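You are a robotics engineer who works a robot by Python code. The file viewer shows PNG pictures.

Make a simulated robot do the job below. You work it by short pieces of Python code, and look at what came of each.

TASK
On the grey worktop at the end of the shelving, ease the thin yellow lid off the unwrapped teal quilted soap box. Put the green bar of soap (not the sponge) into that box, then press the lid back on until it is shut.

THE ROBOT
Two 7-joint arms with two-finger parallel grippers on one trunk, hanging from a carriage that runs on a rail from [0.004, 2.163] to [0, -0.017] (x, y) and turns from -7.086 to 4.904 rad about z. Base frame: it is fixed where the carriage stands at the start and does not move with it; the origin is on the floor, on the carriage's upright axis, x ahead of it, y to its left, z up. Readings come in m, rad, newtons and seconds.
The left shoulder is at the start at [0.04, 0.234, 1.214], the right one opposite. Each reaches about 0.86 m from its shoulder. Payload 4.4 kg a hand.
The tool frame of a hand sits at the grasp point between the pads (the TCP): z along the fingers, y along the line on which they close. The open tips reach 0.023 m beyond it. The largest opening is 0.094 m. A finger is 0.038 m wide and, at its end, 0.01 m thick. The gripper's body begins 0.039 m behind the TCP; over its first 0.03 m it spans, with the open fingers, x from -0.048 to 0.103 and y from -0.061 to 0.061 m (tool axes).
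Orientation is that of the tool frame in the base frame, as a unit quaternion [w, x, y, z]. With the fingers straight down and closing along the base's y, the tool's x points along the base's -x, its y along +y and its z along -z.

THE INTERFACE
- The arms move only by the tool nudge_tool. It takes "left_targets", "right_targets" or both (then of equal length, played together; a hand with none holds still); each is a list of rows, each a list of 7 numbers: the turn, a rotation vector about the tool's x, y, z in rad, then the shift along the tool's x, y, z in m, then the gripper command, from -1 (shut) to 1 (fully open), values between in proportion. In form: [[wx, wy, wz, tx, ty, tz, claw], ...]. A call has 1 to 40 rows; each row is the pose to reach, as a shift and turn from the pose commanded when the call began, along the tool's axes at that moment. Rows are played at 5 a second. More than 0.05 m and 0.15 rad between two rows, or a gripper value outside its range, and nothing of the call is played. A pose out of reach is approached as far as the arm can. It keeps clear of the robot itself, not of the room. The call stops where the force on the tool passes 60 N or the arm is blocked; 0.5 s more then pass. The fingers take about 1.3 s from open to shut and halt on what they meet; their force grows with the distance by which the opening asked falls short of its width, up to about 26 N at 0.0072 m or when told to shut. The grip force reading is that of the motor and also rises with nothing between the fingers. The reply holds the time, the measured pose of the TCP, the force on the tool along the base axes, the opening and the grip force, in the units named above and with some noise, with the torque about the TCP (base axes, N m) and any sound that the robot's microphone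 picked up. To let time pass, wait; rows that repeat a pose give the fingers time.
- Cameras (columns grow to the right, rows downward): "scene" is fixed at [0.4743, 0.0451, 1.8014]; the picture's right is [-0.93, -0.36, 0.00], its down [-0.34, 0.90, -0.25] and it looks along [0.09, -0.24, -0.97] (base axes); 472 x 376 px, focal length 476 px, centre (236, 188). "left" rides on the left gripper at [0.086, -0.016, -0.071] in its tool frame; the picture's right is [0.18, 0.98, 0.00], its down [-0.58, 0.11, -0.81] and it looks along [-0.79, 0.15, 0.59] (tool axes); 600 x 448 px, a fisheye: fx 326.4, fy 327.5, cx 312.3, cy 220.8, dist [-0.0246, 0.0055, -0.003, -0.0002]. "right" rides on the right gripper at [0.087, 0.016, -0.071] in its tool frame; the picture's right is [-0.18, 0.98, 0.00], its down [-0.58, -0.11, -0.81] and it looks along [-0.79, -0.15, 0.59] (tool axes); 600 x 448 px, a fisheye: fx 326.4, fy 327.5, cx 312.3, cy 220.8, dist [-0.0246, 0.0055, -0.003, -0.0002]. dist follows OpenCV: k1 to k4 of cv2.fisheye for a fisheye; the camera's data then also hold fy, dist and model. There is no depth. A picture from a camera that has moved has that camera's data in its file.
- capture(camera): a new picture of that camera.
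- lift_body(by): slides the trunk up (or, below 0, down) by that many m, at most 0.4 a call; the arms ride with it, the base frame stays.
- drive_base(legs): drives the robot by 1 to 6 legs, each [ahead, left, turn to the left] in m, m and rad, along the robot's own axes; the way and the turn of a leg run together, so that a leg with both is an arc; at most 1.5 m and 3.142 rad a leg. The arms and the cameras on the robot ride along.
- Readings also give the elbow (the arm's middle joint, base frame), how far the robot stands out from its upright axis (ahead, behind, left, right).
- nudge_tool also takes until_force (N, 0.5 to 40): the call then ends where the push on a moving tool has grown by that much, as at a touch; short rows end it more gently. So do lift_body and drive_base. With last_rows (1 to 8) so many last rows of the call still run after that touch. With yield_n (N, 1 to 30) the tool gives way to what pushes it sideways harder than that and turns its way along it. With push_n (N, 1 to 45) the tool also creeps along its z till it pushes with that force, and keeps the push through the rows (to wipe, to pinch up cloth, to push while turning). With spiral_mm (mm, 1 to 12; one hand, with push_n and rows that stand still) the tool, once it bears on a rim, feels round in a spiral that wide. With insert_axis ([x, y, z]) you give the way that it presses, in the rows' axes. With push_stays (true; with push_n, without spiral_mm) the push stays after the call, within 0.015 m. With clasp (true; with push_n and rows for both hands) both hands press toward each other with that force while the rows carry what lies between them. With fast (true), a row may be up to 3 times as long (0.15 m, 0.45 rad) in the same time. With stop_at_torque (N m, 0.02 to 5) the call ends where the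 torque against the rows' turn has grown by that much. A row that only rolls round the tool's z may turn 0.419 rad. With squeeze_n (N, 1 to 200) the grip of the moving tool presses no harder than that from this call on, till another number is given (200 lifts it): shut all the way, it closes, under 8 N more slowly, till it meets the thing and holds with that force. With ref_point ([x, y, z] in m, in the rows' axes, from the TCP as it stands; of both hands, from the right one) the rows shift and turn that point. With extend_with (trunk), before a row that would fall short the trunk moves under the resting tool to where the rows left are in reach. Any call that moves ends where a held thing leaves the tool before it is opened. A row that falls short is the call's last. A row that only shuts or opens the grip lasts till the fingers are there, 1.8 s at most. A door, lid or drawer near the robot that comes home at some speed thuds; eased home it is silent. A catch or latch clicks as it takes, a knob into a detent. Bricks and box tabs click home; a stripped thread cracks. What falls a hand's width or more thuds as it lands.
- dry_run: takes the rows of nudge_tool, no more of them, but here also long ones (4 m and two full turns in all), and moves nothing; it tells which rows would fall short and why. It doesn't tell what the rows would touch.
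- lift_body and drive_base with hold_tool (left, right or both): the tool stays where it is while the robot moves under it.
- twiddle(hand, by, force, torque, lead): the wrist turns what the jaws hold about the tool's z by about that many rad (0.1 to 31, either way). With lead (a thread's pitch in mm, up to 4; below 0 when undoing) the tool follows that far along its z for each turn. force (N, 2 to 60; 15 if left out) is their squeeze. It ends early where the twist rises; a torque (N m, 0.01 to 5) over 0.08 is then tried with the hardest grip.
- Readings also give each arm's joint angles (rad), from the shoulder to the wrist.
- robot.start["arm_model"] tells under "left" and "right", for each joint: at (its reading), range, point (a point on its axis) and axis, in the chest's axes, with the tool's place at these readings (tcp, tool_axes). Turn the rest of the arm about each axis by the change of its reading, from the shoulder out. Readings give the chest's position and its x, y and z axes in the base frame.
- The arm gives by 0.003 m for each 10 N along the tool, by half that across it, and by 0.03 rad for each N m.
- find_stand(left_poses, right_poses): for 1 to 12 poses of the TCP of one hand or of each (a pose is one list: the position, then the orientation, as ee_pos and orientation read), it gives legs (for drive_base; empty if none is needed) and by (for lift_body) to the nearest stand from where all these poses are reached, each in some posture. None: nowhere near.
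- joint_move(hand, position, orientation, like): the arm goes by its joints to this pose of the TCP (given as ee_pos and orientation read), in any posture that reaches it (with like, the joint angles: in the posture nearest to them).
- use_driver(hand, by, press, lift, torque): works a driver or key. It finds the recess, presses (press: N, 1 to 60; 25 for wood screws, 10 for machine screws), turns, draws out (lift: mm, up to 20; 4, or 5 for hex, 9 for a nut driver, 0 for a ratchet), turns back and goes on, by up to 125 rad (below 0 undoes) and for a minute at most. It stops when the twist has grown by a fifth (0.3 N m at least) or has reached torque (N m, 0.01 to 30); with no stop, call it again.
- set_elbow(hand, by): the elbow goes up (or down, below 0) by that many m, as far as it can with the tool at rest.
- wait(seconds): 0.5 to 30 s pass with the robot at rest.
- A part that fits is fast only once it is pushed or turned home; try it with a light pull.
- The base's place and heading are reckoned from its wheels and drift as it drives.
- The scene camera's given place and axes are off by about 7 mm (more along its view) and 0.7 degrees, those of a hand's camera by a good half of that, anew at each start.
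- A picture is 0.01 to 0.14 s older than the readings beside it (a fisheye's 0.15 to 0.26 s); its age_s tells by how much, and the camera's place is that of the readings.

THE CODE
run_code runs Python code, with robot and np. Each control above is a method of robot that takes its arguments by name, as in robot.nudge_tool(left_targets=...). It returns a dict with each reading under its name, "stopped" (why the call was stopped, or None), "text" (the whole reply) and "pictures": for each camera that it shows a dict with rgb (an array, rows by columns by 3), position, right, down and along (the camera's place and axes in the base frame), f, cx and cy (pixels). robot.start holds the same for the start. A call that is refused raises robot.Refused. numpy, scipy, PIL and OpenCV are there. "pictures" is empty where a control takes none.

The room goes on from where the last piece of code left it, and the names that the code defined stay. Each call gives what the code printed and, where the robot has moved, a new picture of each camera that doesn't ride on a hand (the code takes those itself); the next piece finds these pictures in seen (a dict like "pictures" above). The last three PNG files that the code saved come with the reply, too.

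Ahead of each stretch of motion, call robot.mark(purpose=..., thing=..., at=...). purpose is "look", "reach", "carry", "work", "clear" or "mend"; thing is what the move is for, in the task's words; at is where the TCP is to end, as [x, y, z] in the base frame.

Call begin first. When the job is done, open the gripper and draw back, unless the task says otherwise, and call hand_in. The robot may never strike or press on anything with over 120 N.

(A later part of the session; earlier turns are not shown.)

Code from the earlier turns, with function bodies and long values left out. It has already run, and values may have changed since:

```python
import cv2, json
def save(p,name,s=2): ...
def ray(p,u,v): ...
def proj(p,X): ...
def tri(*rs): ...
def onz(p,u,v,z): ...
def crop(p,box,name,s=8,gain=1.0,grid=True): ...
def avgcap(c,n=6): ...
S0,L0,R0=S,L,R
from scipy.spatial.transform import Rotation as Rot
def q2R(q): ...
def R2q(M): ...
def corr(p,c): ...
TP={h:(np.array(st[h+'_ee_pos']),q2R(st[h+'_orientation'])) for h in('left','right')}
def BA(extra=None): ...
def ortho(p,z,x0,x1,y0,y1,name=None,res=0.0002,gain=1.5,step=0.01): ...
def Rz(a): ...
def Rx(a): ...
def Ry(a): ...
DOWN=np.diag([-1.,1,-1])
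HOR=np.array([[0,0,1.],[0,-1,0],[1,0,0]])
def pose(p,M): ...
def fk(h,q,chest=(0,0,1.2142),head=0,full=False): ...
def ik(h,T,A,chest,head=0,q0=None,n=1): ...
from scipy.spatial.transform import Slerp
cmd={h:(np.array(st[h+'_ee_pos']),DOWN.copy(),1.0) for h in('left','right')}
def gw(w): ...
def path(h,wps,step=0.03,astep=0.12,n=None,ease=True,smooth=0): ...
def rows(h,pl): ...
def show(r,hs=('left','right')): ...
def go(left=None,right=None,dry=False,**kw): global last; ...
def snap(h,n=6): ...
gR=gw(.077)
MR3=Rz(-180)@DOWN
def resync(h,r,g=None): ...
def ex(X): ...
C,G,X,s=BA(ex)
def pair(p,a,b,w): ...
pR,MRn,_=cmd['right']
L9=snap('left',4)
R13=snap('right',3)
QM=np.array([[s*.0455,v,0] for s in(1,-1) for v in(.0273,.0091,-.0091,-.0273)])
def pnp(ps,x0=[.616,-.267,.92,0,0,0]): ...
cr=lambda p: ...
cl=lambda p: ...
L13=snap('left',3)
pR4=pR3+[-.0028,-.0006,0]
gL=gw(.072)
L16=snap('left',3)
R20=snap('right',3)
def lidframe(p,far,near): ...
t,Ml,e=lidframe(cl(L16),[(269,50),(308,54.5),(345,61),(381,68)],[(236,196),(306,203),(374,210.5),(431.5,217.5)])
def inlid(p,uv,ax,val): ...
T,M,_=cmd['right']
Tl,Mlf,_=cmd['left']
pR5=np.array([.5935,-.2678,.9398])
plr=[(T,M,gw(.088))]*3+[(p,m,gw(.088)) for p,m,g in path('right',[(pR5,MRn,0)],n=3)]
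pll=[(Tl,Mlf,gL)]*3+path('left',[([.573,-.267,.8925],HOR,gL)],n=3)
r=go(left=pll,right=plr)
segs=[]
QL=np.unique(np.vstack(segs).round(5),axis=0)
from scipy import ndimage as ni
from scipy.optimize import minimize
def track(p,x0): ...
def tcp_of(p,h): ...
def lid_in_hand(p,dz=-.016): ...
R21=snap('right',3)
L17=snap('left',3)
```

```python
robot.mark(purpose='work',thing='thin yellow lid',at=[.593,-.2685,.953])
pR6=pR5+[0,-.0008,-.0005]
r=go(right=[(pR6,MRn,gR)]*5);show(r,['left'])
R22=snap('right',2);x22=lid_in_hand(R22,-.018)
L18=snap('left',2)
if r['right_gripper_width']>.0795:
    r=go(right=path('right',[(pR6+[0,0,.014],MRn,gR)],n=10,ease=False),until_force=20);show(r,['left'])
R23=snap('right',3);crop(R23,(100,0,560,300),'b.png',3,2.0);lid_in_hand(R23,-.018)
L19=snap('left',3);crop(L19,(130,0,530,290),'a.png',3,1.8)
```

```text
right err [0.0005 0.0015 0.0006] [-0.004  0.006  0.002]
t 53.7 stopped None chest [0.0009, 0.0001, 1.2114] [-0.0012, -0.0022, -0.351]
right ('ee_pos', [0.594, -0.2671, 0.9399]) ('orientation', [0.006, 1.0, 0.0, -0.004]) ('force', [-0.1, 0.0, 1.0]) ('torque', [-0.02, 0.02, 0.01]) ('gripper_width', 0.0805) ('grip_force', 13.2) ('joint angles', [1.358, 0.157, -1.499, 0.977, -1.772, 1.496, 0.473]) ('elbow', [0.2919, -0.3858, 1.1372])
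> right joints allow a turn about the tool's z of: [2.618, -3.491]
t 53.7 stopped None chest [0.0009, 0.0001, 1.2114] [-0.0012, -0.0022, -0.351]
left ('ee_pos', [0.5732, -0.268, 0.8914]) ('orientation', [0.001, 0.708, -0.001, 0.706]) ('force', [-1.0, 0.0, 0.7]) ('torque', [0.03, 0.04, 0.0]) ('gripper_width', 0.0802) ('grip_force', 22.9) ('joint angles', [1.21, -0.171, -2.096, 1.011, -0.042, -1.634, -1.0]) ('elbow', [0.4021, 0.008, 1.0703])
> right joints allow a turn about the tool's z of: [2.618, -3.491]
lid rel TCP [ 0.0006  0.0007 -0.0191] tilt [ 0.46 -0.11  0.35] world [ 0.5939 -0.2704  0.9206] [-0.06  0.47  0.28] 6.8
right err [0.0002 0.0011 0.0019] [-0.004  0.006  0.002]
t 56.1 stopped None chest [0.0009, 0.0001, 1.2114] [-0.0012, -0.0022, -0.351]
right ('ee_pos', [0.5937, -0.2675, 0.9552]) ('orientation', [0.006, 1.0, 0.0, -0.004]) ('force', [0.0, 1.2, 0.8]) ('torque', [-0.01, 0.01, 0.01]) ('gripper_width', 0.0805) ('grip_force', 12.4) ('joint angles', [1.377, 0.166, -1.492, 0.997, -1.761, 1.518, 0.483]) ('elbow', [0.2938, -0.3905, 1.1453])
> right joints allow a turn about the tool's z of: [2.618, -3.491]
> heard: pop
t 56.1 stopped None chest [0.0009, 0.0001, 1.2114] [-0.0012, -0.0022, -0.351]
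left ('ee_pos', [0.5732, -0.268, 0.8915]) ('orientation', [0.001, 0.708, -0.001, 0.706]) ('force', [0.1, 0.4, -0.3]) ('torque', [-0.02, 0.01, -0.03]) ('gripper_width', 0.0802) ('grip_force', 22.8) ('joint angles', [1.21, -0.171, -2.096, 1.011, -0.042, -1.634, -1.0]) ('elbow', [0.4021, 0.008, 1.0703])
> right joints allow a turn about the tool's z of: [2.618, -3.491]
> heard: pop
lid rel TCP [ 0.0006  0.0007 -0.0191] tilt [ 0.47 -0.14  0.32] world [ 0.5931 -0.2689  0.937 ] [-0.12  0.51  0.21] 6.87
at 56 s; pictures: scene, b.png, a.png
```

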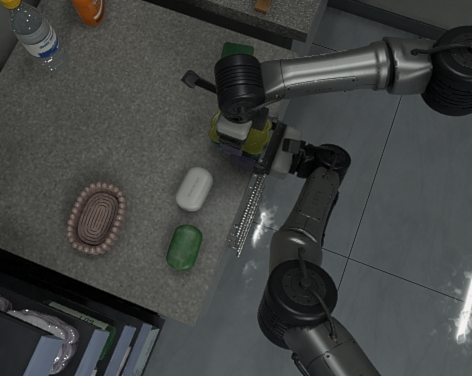

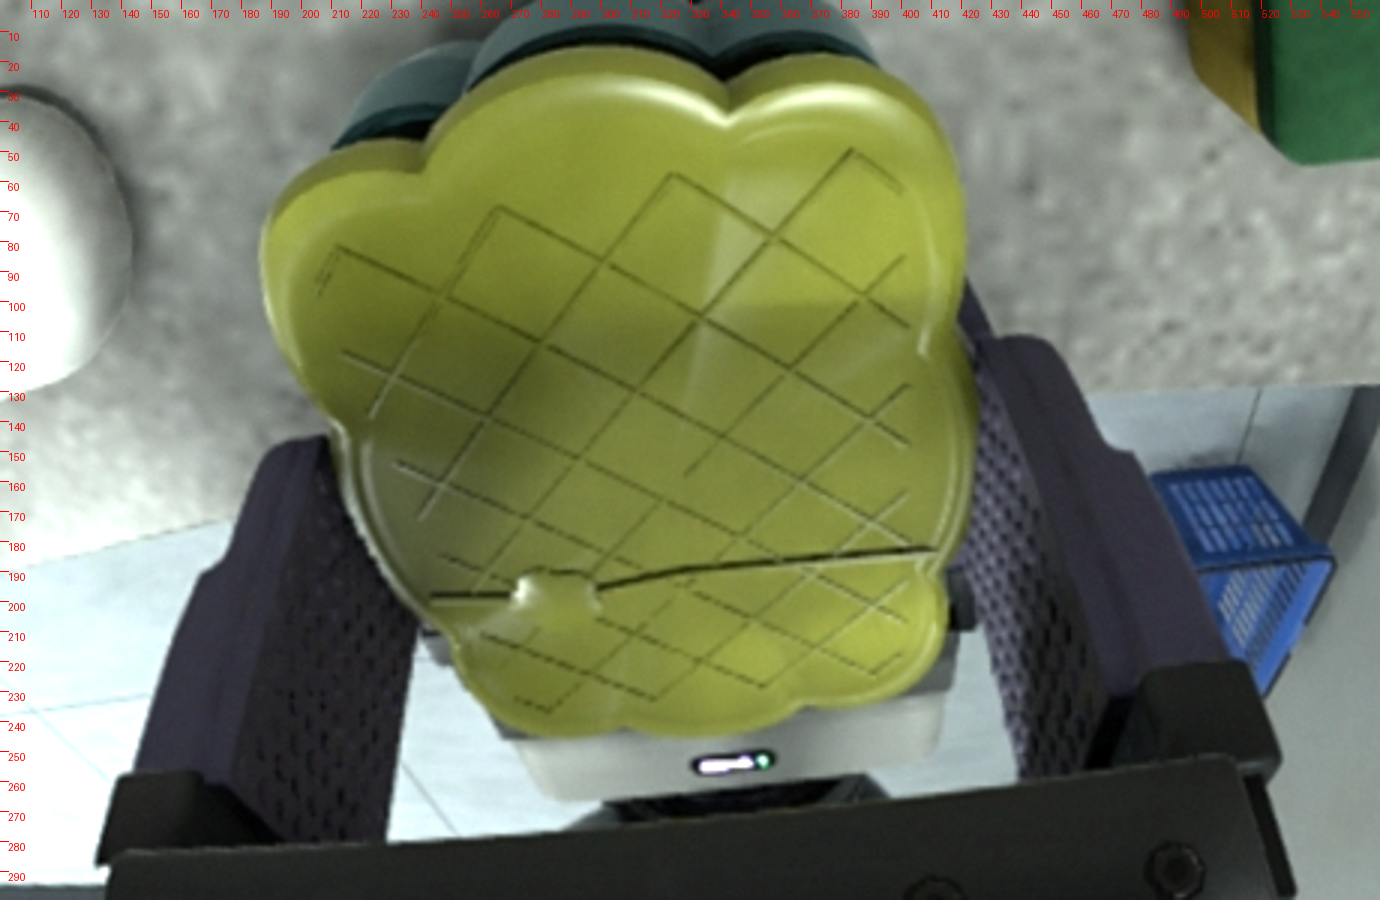

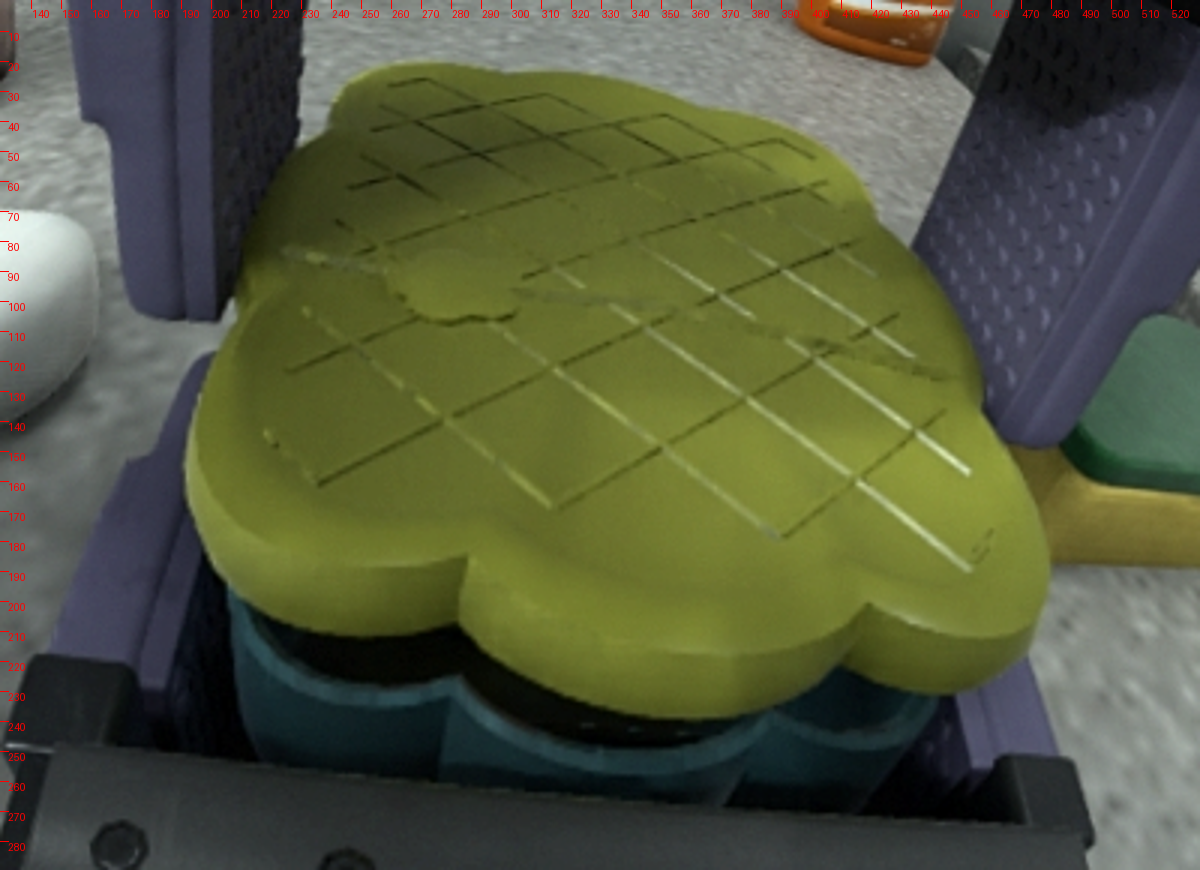

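```python
pPark=np.array([.595,-.43,.975])
robot.mark(purpose='carry',thing='thin yellow lid',at=list(map(float,pPark)))
plr=path('right',[([.595,-.285,.972],MRn,gR),(pPark,MRn,gR)],step=.018,smooth=1)
go(right=plr,dry=True)
r=go(right=plr,left=path('left',[([.573,-.267,.8912],HOR,gL)],n=len(plr)))
L20=snap('left',4);crop(L20,(130,0,530,290),'a.png',3,2.2)
R24=snap('right',2);lid_in_hand(R24,-.019)
S2=avgcap('scene',3);crop(S2,(170,90,290,190),'b.png',8,1.8)
print(track(cl(L18),[.594,-.268,.9205,0,0,0]))
ortho(cl(L20),.9185,.52,.67,-.33,-.2,'c.png',gain=2.2)
```

```text
every row is in reach
left err [ 0.0014  0.0011 -0.0013] [ 0.     -0.     -0.0028]
right err [-0.0002  0.0013  0.0004] [-0.002  0.006  0.002]
t 58.9 stopped None chest [0.0009, -0.0, 1.2114] [-0.0012, -0.0022, -0.351]
left ('ee_pos', [0.5744, -0.2659, 0.8899]) ('orientation', [0.001, 0.707, -0.001, 0.707]) ('force', [-0.3, 0.5, -0.5]) ('torque', [0.03, -0.03, 0.03]) ('gripper_width', 0.0802) ('grip_force', 22.7) ('joint angles', [1.208, -0.171, -2.098, 1.005, -0.044, -1.632, -0.998]) ('elbow', [0.4017, 0.0078, 1.0682])
right ('ee_pos', [0.5948, -0.4287, 0.9754]) ('orientation', [0.005, 1.0, 0.0, -0.004]) ('force', [0.4, -0.3, -0.7]) ('torque', [-0.01, 0.01, 0.0]) ('gripper_width', 0.0805) ('grip_force', 12.3) ('joint angles', [1.421, 0.304, -1.468, 0.775, -1.721, 1.518, 0.12]) ('elbow', [0.2691, -0.4349, 1.1623])
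> left joints allow a turn about the tool's z of: [2.269, -4.538]
> right joints allow a turn about the tool's z of: [2.793, -3.142]
lid rel TCP [ 0.0006  0.0007 -0.0191] tilt [ 0.46 -0.11  0.34] world [ 0.5948 -0.4312  0.9565] [-0.07  0.56  0.32] 6.2
(array([ 0.5942, -0.2695,  0.9196, -0.0017,  0.0152,  0.01  ]), np.float64(6.299568623027589))
at 59 s; pictures: scene, a.png, b.png, c.png
```

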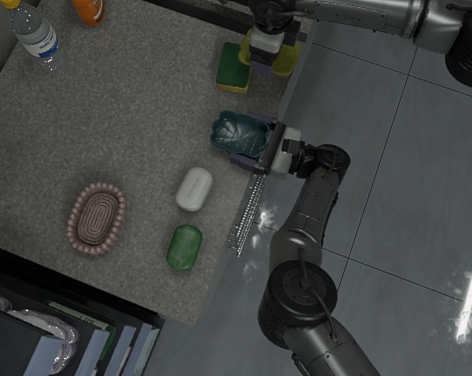

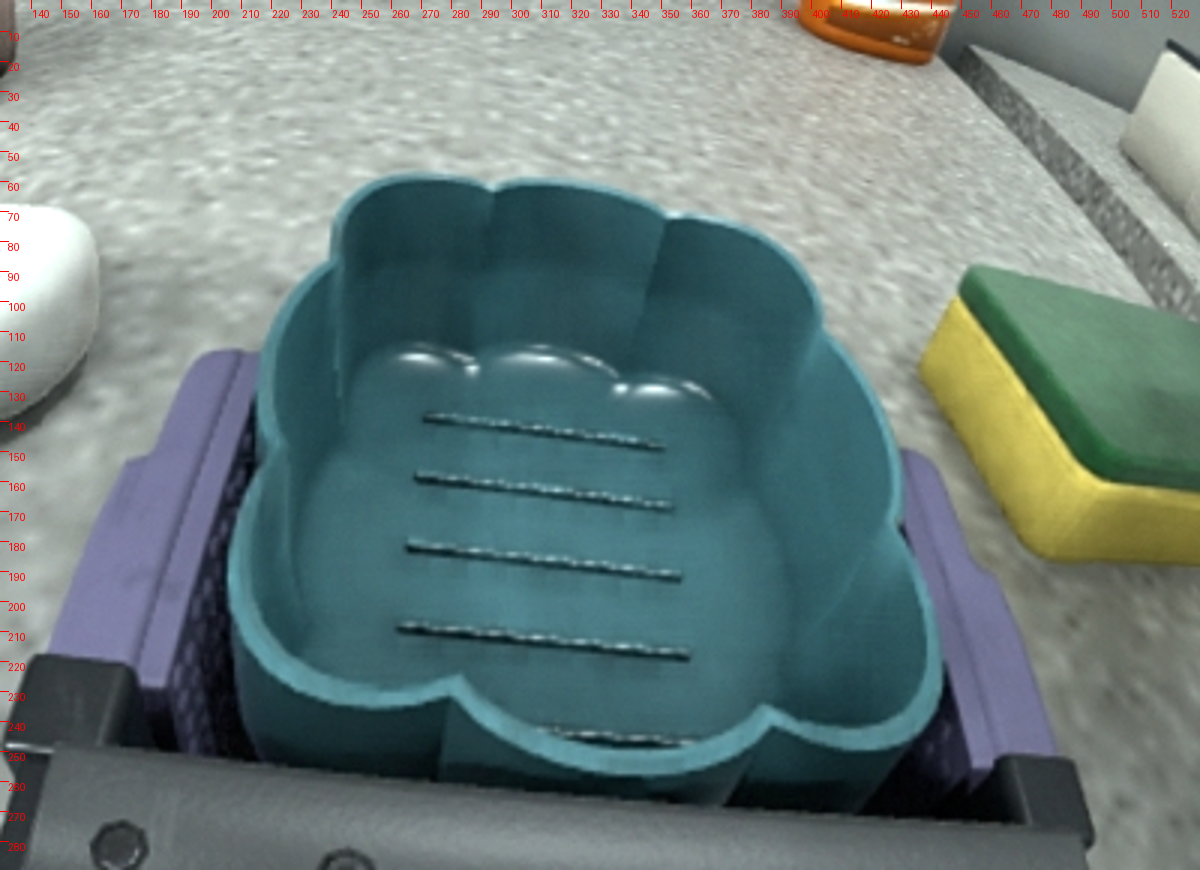

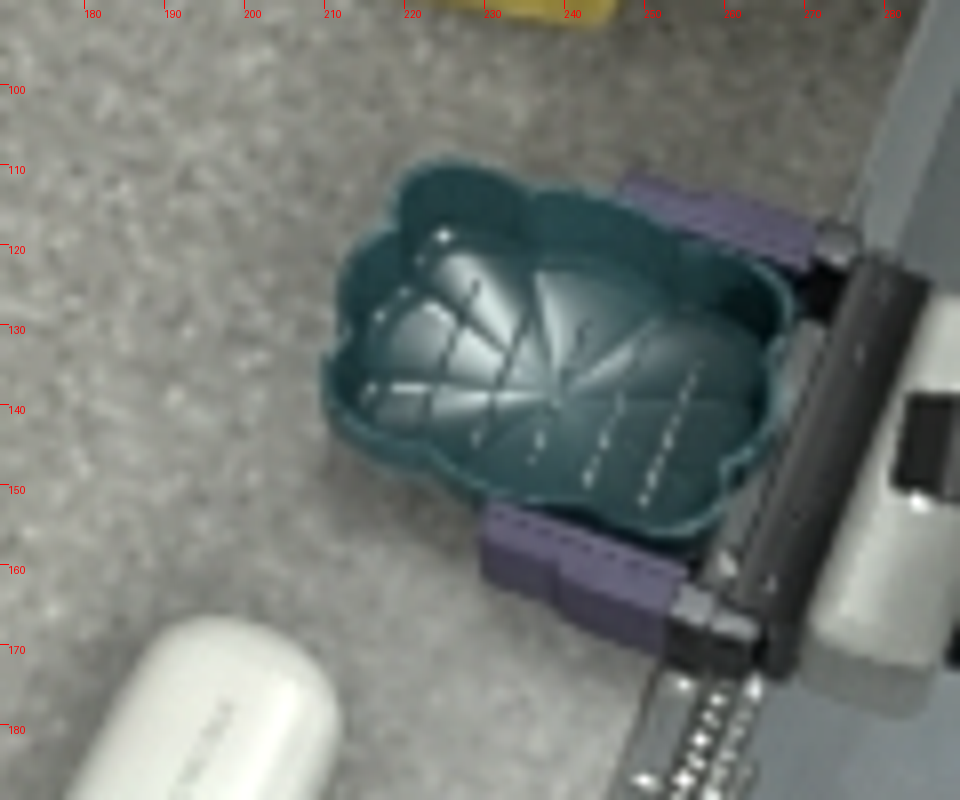

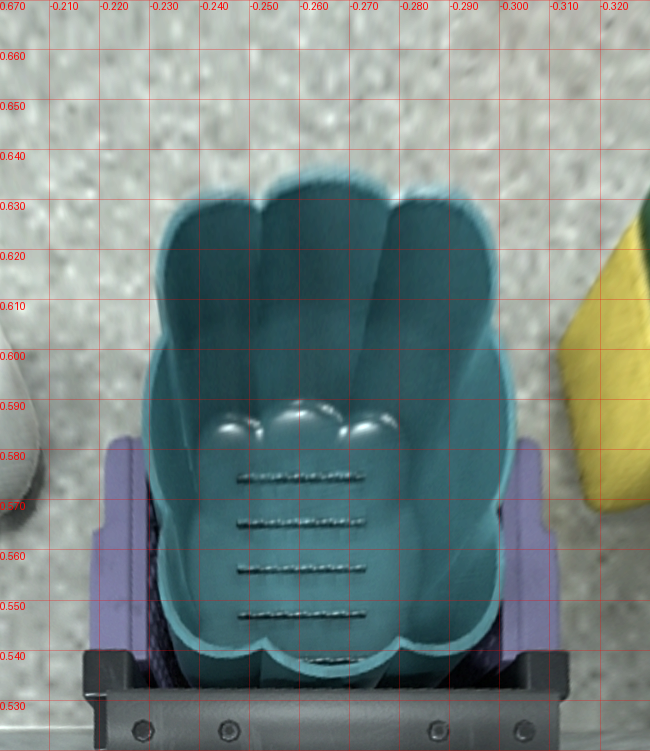

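```python
Sc=corr(S2,C['scene'])
def blob(p,z,x0,x1,y0,y1,test,res=.0002):
    xs=np.arange(x1,x0,-res);ys=np.arange(y1,y0,-res)
    XX,YY=np.meshgrid(xs,ys,indexing='ij')
    uv=proj(p,np.stack([XX,YY,np.full_like(XX,z)],-1)).astype(np.float32)
    a=cv2.remap(p['rgb'],uv[...,0],uv[...,1],cv2.INTER_CUBIC).astype(float)
    m=ni.binary_fill_holes(test(a[...,0],a[...,1],a[...,2]));lab,n=ni.label(m);m=lab==1+np.argmax(ni.sum(m,lab,range(1,n+1)))
    Pn=np.stack([XX[m],YY[m]],1);c=Pn.mean(0);w,v=np.linalg.eigh(np.cov(Pn.T));ax=v[:,1]
    return c,np.degrees(np.arctan2(ax[1],ax[0])),np.ptp((Pn-c)@v,axis=0)
green=lambda r,g,b:(g-r>11)&(g-b>9)
print(blob(Sc,.885,.57,.66,-.085,.035,green))
MS=Rz(-85.5)@DOWN
pll=path('left',[([.565,-.266,.945],HOR,1),([.585,-.14,.995],Slerp([0,1],Rot.from_matrix([HOR,MS]))(.55).as_matrix(),1),([.613,-.022,.955],MS,gw(.08))],step=.02,smooth=2)
print(len(pll));go(left=pll,dry=True)
for Mx in (DOWN,Rz(-179)@DOWN):
    go(left=pll[::3]+[(np.array([.613,-.026,.905]),MS,0),(np.array([.613,-.026,.97]),MS,0),(np.array([.594,-.268,.97]),Mx,0),(np.array([.594,-.268,.915]),Mx,0)],dry=True)
```

```text
(array([ 0.6147, -0.0261]), np.float64(95.0513832243979), array([0.0559, 0.0873]))
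26
every row is in reach
every row is in reach
every row is in reach
at 59 s; pictures: scene
```

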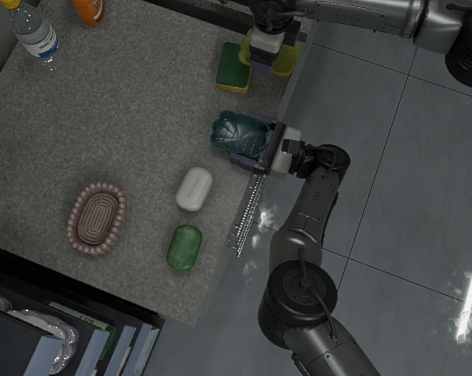

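```python
robot.mark(purpose='clear',thing='teal soap box',at=[.573,-.267,.891])
p,M,_=cmd['left']
r=go(left=[(p,M,gw(.082)),(p,M,gw(.082)),(p,M,1),(p,M,1)])
L21=snap('left',3);crop(L21,(130,0,530,290),'a.png',3,2.2)
S3=avgcap('scene',3)
```

```text
left err [ 0.0013  0.0012 -0.0013] [ 0.     -0.     -0.0028]
t 59.9 stopped None chest [0.0009, 0.0001, 1.2114] [-0.0012, -0.0022, -0.351]
left ('ee_pos', [0.5743, -0.2658, 0.8899]) ('orientation', [0.001, 0.707, -0.001, 0.707]) ('force', [0.4, -1.1, 0.2]) ('torque', [0.0, 0.03, 0.0]) ('gripper_width', 0.0939) ('grip_force', 0.0) ('joint angles', [1.208, -0.171, -2.098, 1.005, -0.044, -1.632, -0.998]) ('elbow', [0.4017, 0.0078, 1.0682])
> left joints allow a turn about the tool's z of: [2.269, -4.538]
at 60 s; pictures: scene, a.png
```

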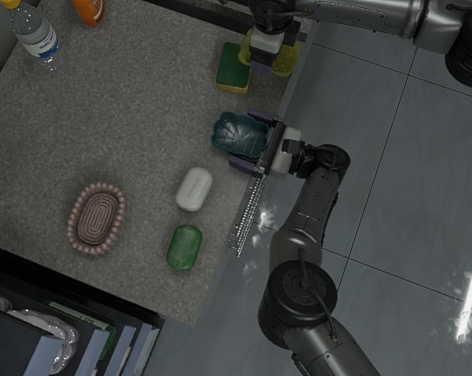

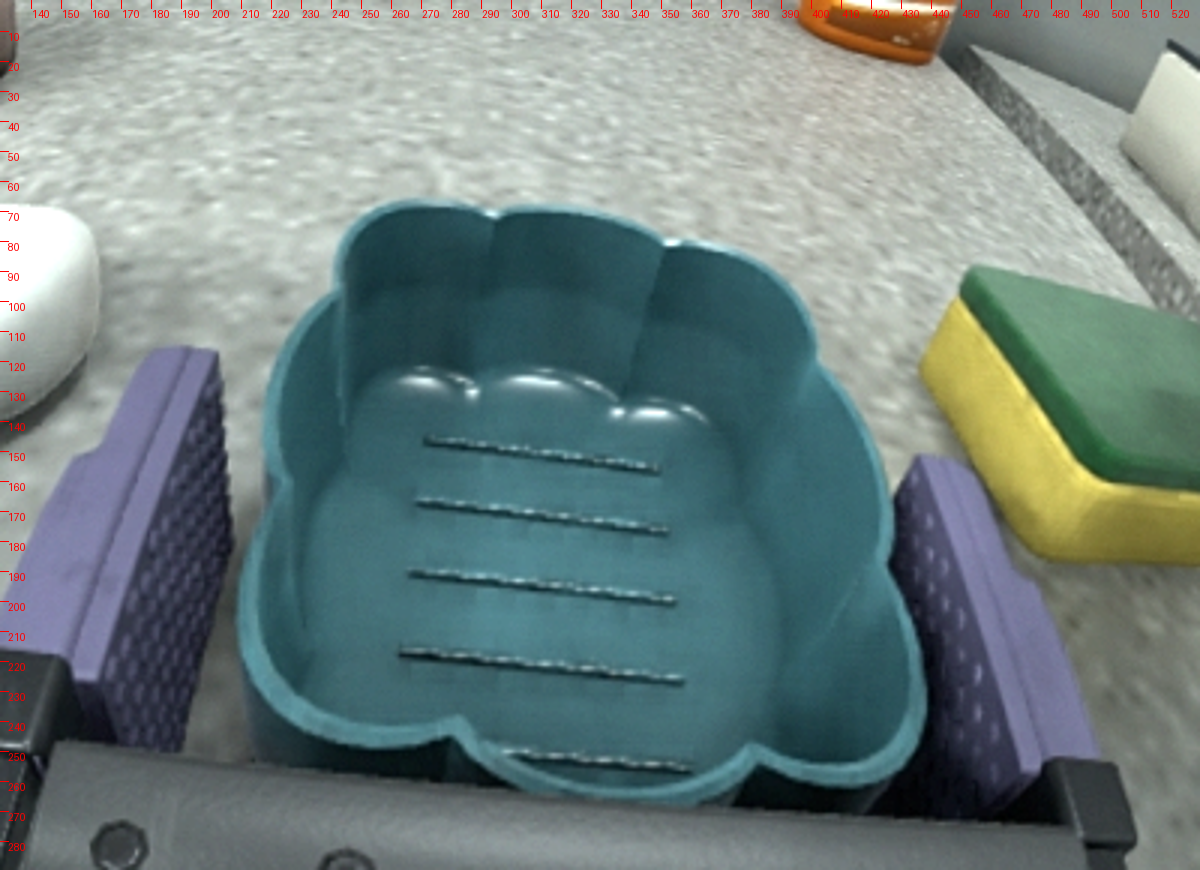

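```python
robot.mark(purpose='reach',thing='green bar of soap',at=[.615,-.026,.904])
MS=Rz(-85)@DOWN
pll=path('left',[([.555,-.266,.948],HOR,1),([.583,-.14,.99],Slerp([0,1],Rot.from_matrix([HOR,MS]))(.55).as_matrix(),1),([.614,-.022,.945],MS,gw(.08))],step=.02,smooth=1)
r=go(left=pll)
L22=snap('left',4);crop(L22,(130,0,530,290),'a.png',3,1.6)
ortho(cl(L22),.885,.56,.67,-.1,.04,'b.png',gain=1.5)
print(blob(cl(L22),.885,.57,.66,-.085,.035,green))
S4=avgcap('scene',4)
```

```text
left err [ 0.0001 -0.0006 -0.0013] [-0.0002  0.0057  0.0005]
t 65.7 stopped None chest [0.0009, 0.0002, 1.2112] [-0.0012, -0.0022, -0.351]
left ('ee_pos', [0.6141, -0.0226, 0.9437]) ('orientation', [-0.002, 0.675, 0.737, -0.002]) ('force', [-0.3, 0.5, 0.9]) ('torque', [-0.01, 0.01, 0.01]) ('gripper_width', 0.0802) ('grip_force', 0.1) ('joint angles', [1.084, 0.543, -1.1, 1.485, 1.143, -1.723, -0.323]) ('elbow', [0.4615, 0.2643, 1.0686])
> left joints allow a turn about the tool's z of: [2.618, -3.491]
(array([ 0.6147, -0.0285]), np.float64(97.78105371709522), array([0.0572, 0.099 ]))
at 66 s; pictures: scene, a.png, b.png
```

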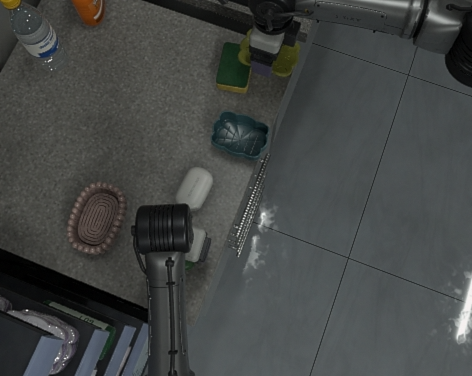

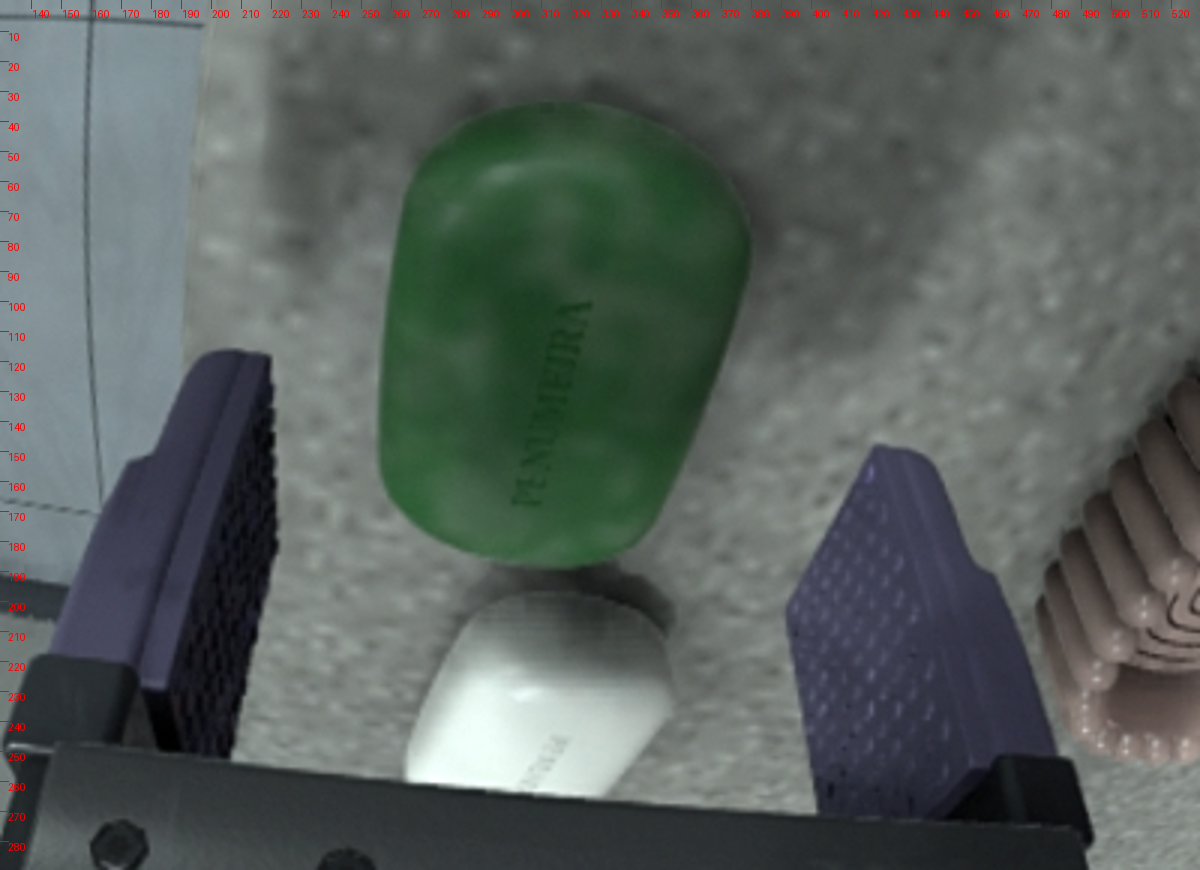

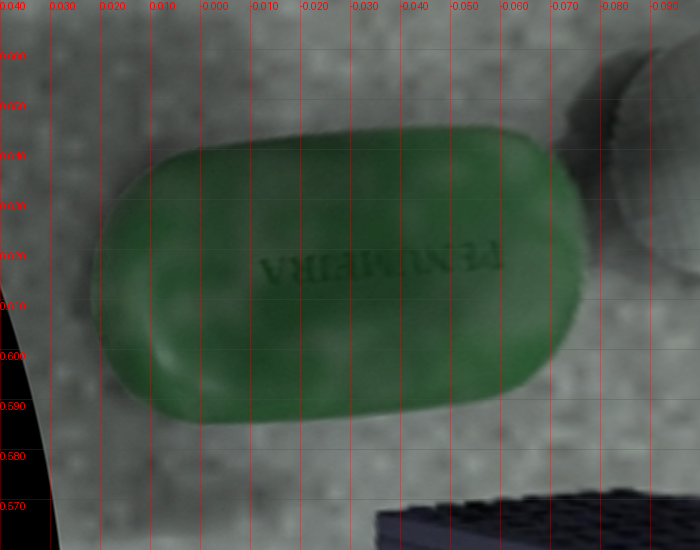

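```python
pS=np.array([.6151,-.0245,.9042]);gS=gw(.0485)
r=go(left=path('left',[(pS,MS,gw(.072))],step=.01)+[(pS,MS,gS)]*5)
L23=snap('left',2);grab=dict(r)
robot.mark(purpose='carry',thing='green bar of soap',at=[.594,-.268,.925])
if r['left_grip_force']>10:
    r=go(left=path('left',[(pS+[0,0,.012],MS,gS)],n=3))
L24=snap('left',2);crop(L23,(130,0,530,290),'a.png',3,1.6);crop(L24,(130,0,530,290),'b.png',3,1.6)
```

```text
left err [ 0.0018 -0.0016 -0.0016] [-0.0002  0.0057 -0.001 ]
t 68.7 stopped None chest [0.0009, 0.0001, 1.2112] [-0.0012, -0.0022, -0.351]
left ('ee_pos', [0.6169, -0.0261, 0.9026]) ('orientation', [-0.002, 0.676, 0.737, -0.002]) ('force', [0.5, -1.1, -0.1]) ('torque', [0.01, 0.01, 0.01]) ('gripper_width', 0.0543) ('grip_force', 19.2) ('joint angles', [1.037, 0.524, -1.122, 1.429, 1.098, -1.651, -0.353]) ('elbow', [0.4526, 0.257, 1.0495])
> left joints allow a turn about the tool's z of: [2.618, -3.665]
left err [ 0.0013 -0.0019 -0.0026] [-0.0002  0.0057 -0.001 ]
t 69.6 stopped None chest [0.0009, -0.0, 1.2112] [-0.0012, -0.0022, -0.351]
left ('ee_pos', [0.6164, -0.0264, 0.9136]) ('orientation', [-0.002, 0.676, 0.737, -0.002]) ('force', [-0.1, 0.0, -0.5]) ('torque', [0.01, -0.01, 0.01]) ('gripper_width', 0.0543) ('grip_force', 19.5) ('joint angles', [1.049, 0.525, -1.115, 1.442, 1.108, -1.674, -0.344]) ('elbow', [0.4535, 0.2559, 1.0546])
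> left joints allow a turn about the tool's z of: [2.618, -3.665]
at 70 s; pictures: scene, a.png, b.png
```

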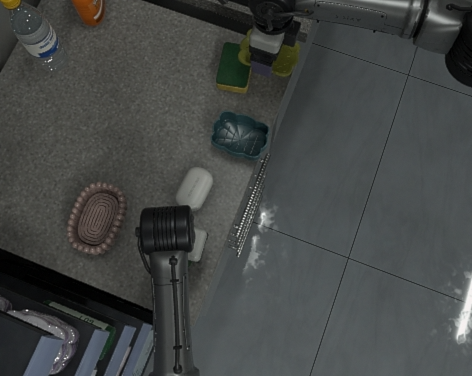

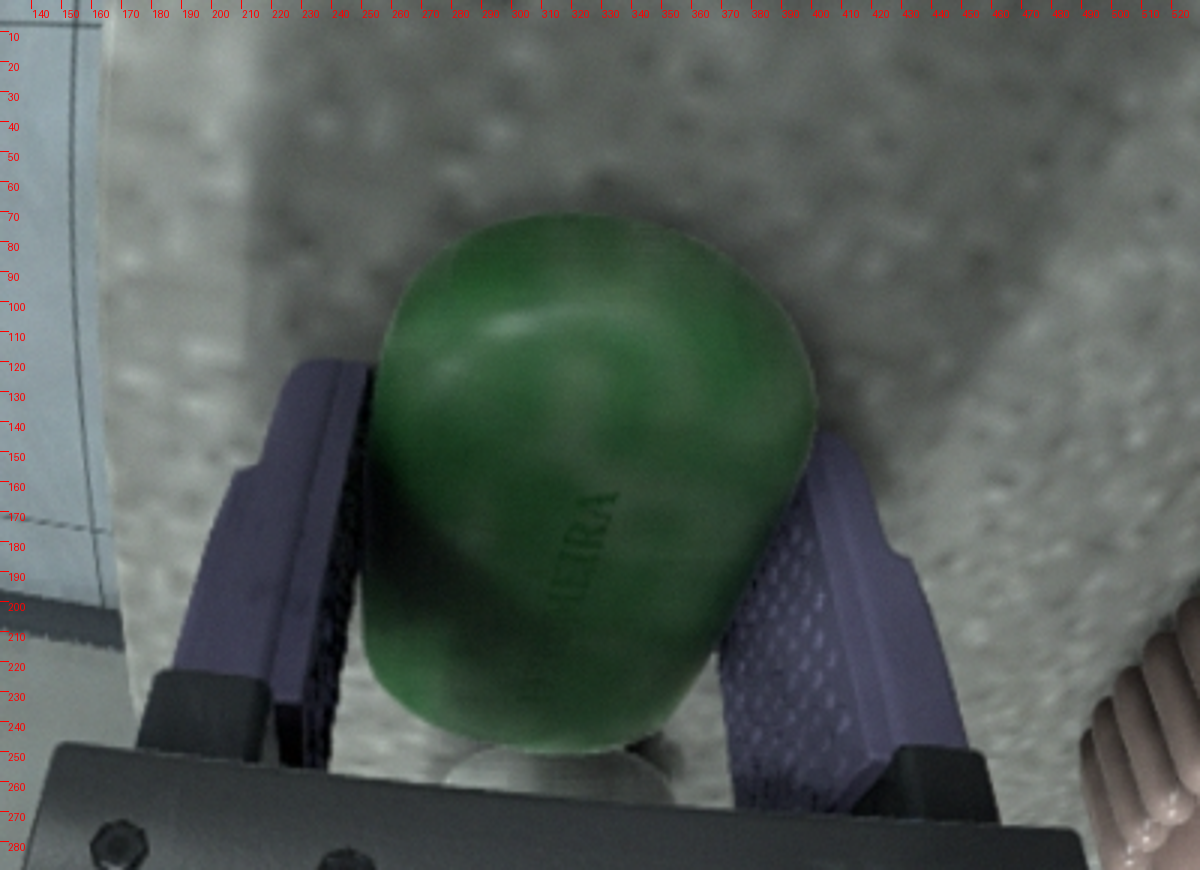

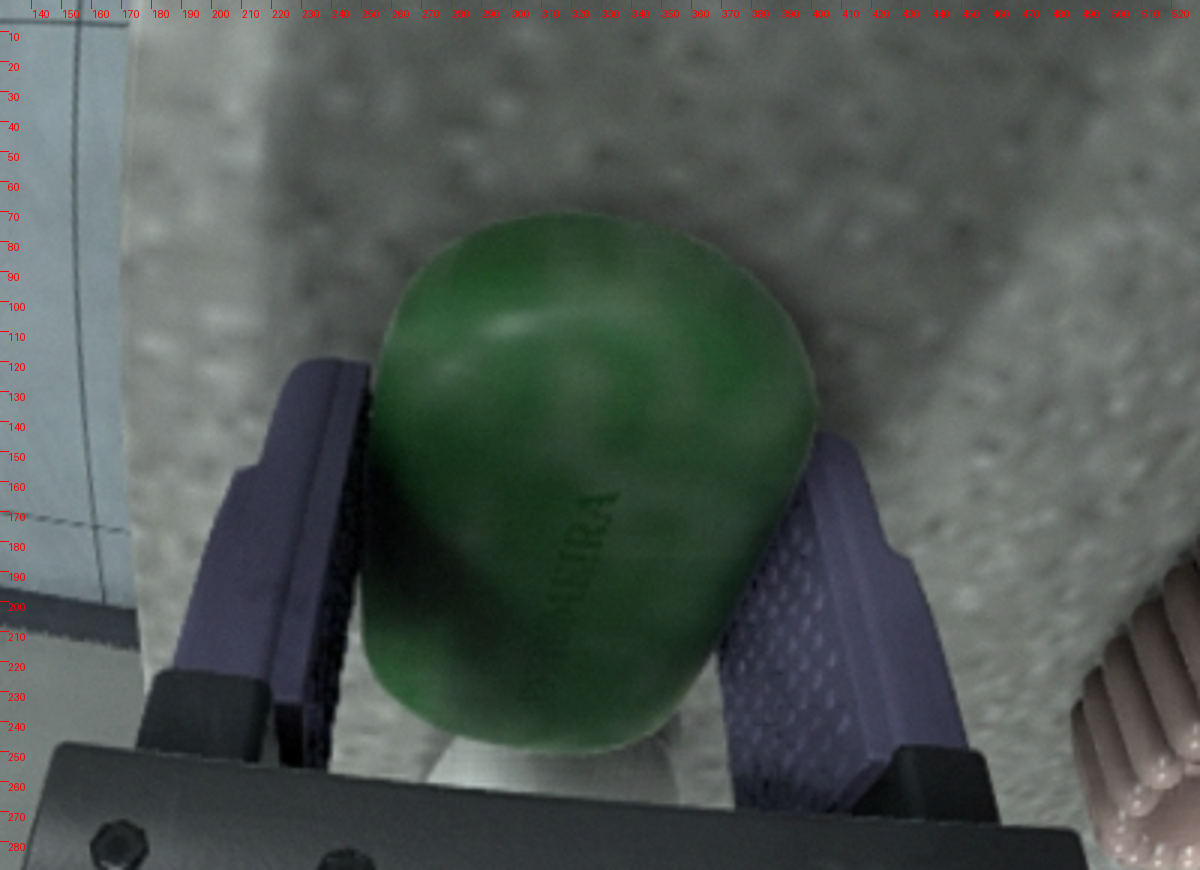

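```python
pll=path('left',[([.613,-.04,.965],Rz(-80)@DOWN,gS),([.595,-.24,.97],Rz(-5)@DOWN,gS),([.5945,-.2665,.953],DOWN,gS)],step=.02,smooth=2)
go(left=pll,dry=True)
r=go(left=pll)
L25=snap('left',4);crop(L25,(130,0,530,290),'a.png',3,2.0)
ortho(cl(L25),.907,.52,.67,-.33,-.2,'b.png',gain=2.0)
ortho(cl(L21),.907,.52,.67,-.33,-.2,'c.png',gain=2.0)
```

```text
every row is in reach
left err [ 0.0034 -0.0026 -0.0027] [ 0.002  0.006 -0.004]
t 73.9 stopped None chest [0.0008, 0.0001, 1.2117] [-0.0012, -0.0022, -0.351]
left ('ee_pos', [0.5979, -0.2691, 0.9503]) ('orientation', [-0.003, 0.002, 1.0, 0.001]) ('force', [-0.1, -0.2, -1.2]) ('torque', [0.01, -0.01, -0.01]) ('gripper_width', 0.0543) ('grip_force', 19.5) ('joint angles', [1.225, -0.176, -0.988, 0.658, 0.86, -1.658, 1.045]) ('elbow', [0.415, 0.0007, 1.1073])
> left joints allow a turn about the tool's z of: [4.014, -2.094]
at 74 s; pictures: scene, a.png, b.png, c.png
```

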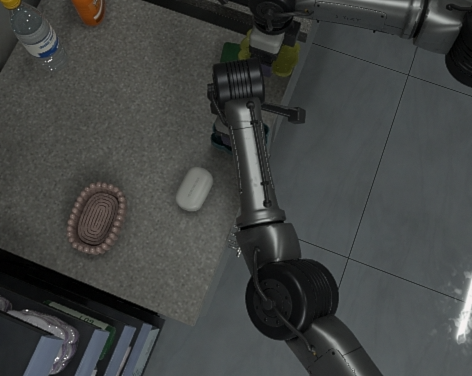

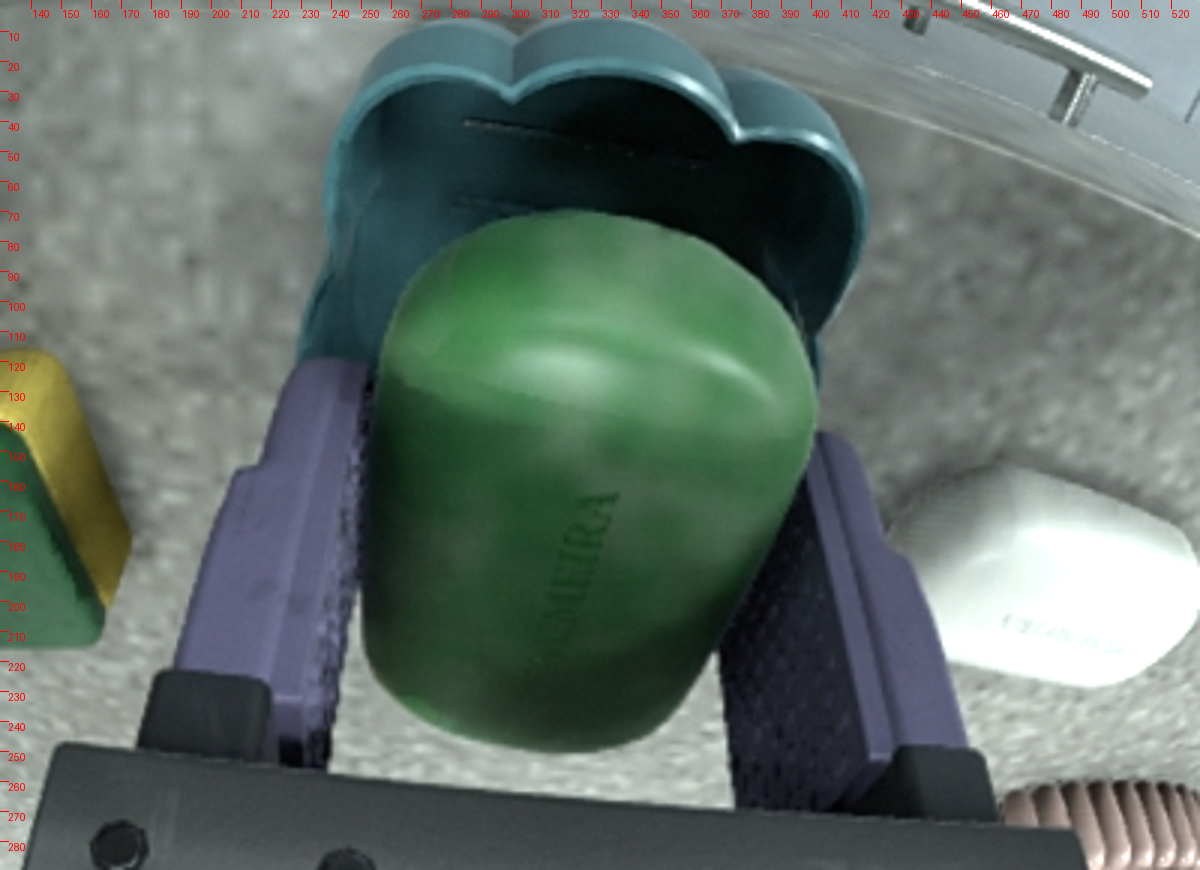

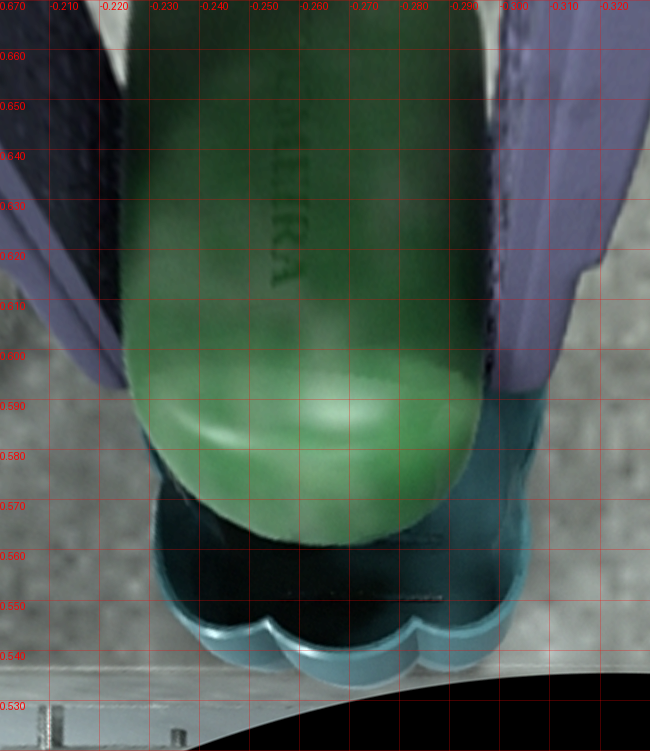

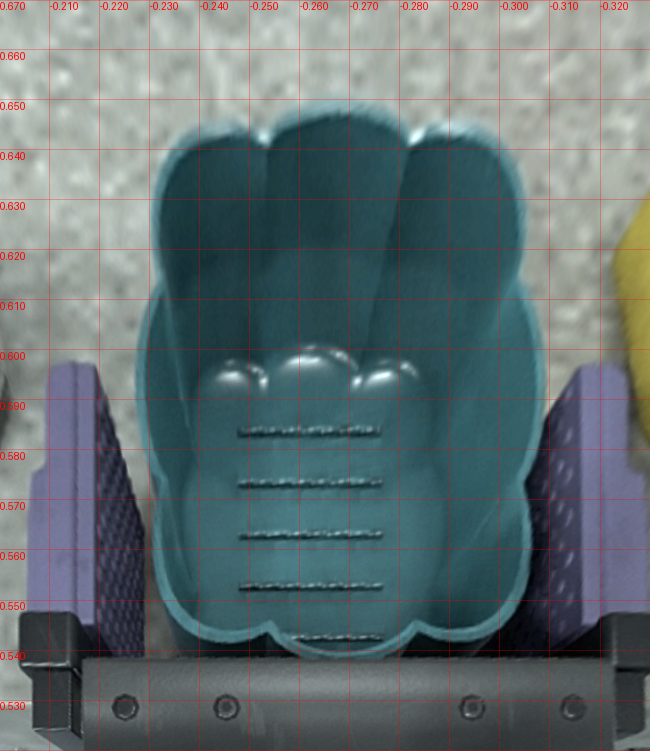

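```python
pD=np.array([.5925,-.266,.9328])
r=go(left=path('left',[(pD,DOWN,gS)],n=6),until_force=4)
L26=snap('left',2);crop(L26,(130,0,530,290),'a.png',3,2.0)
p,M,_=cmd['left']
if r['left_ee_pos'][2]<.936:
    r=go(left=[(p,M,gw(.0565))]*4)
L27=snap('left',3);crop(L27,(130,0,530,290),'b.png',3,2.0)
```

```text
left err [ 0.0017 -0.001  -0.0006] [ 0.     0.008 -0.004]
t 75.5 stopped None chest [0.0009, 0.0001, 1.2117] [-0.0012, -0.0022, -0.351]
left ('ee_pos', [0.5942, -0.267, 0.9322]) ('orientation', [-0.004, 0.002, 1.0, 0.0]) ('force', [-0.1, -0.4, -1.7]) ('torque', [-0.01, -0.03, 0.01]) ('gripper_width', 0.0543) ('grip_force', 19.6) ('joint angles', [1.197, -0.178, -0.993, 0.649, 0.846, -1.63, 1.04]) ('elbow', [0.4107, 0.0035, 1.0991])
> left joints allow a turn about the tool's z of: [4.014, -2.094]
left err [ 0.0015 -0.0011 -0.0008] [ 0.004  0.006 -0.002]
t 76.5 stopped None chest [0.0009, 0.0001, 1.2117] [-0.0012, -0.0022, -0.351]
left ('ee_pos', [0.594, -0.2671, 0.932]) ('orientation', [-0.003, 0.001, 1.0, 0.002]) ('force', [-0.6, 1.2, -0.9]) ('torque', [0.04, 0.01, 0.0]) ('gripper_width', 0.0565) ('grip_force', 0.0) ('joint angles', [1.197, -0.176, -0.993, 0.651, 0.846, -1.63, 1.042]) ('elbow', [0.4107, 0.0035, 1.0991])
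> left joints allow a turn about the tool's z of: [4.014, -2.094]
at 77 s; pictures: scene, a.png, b.png
```

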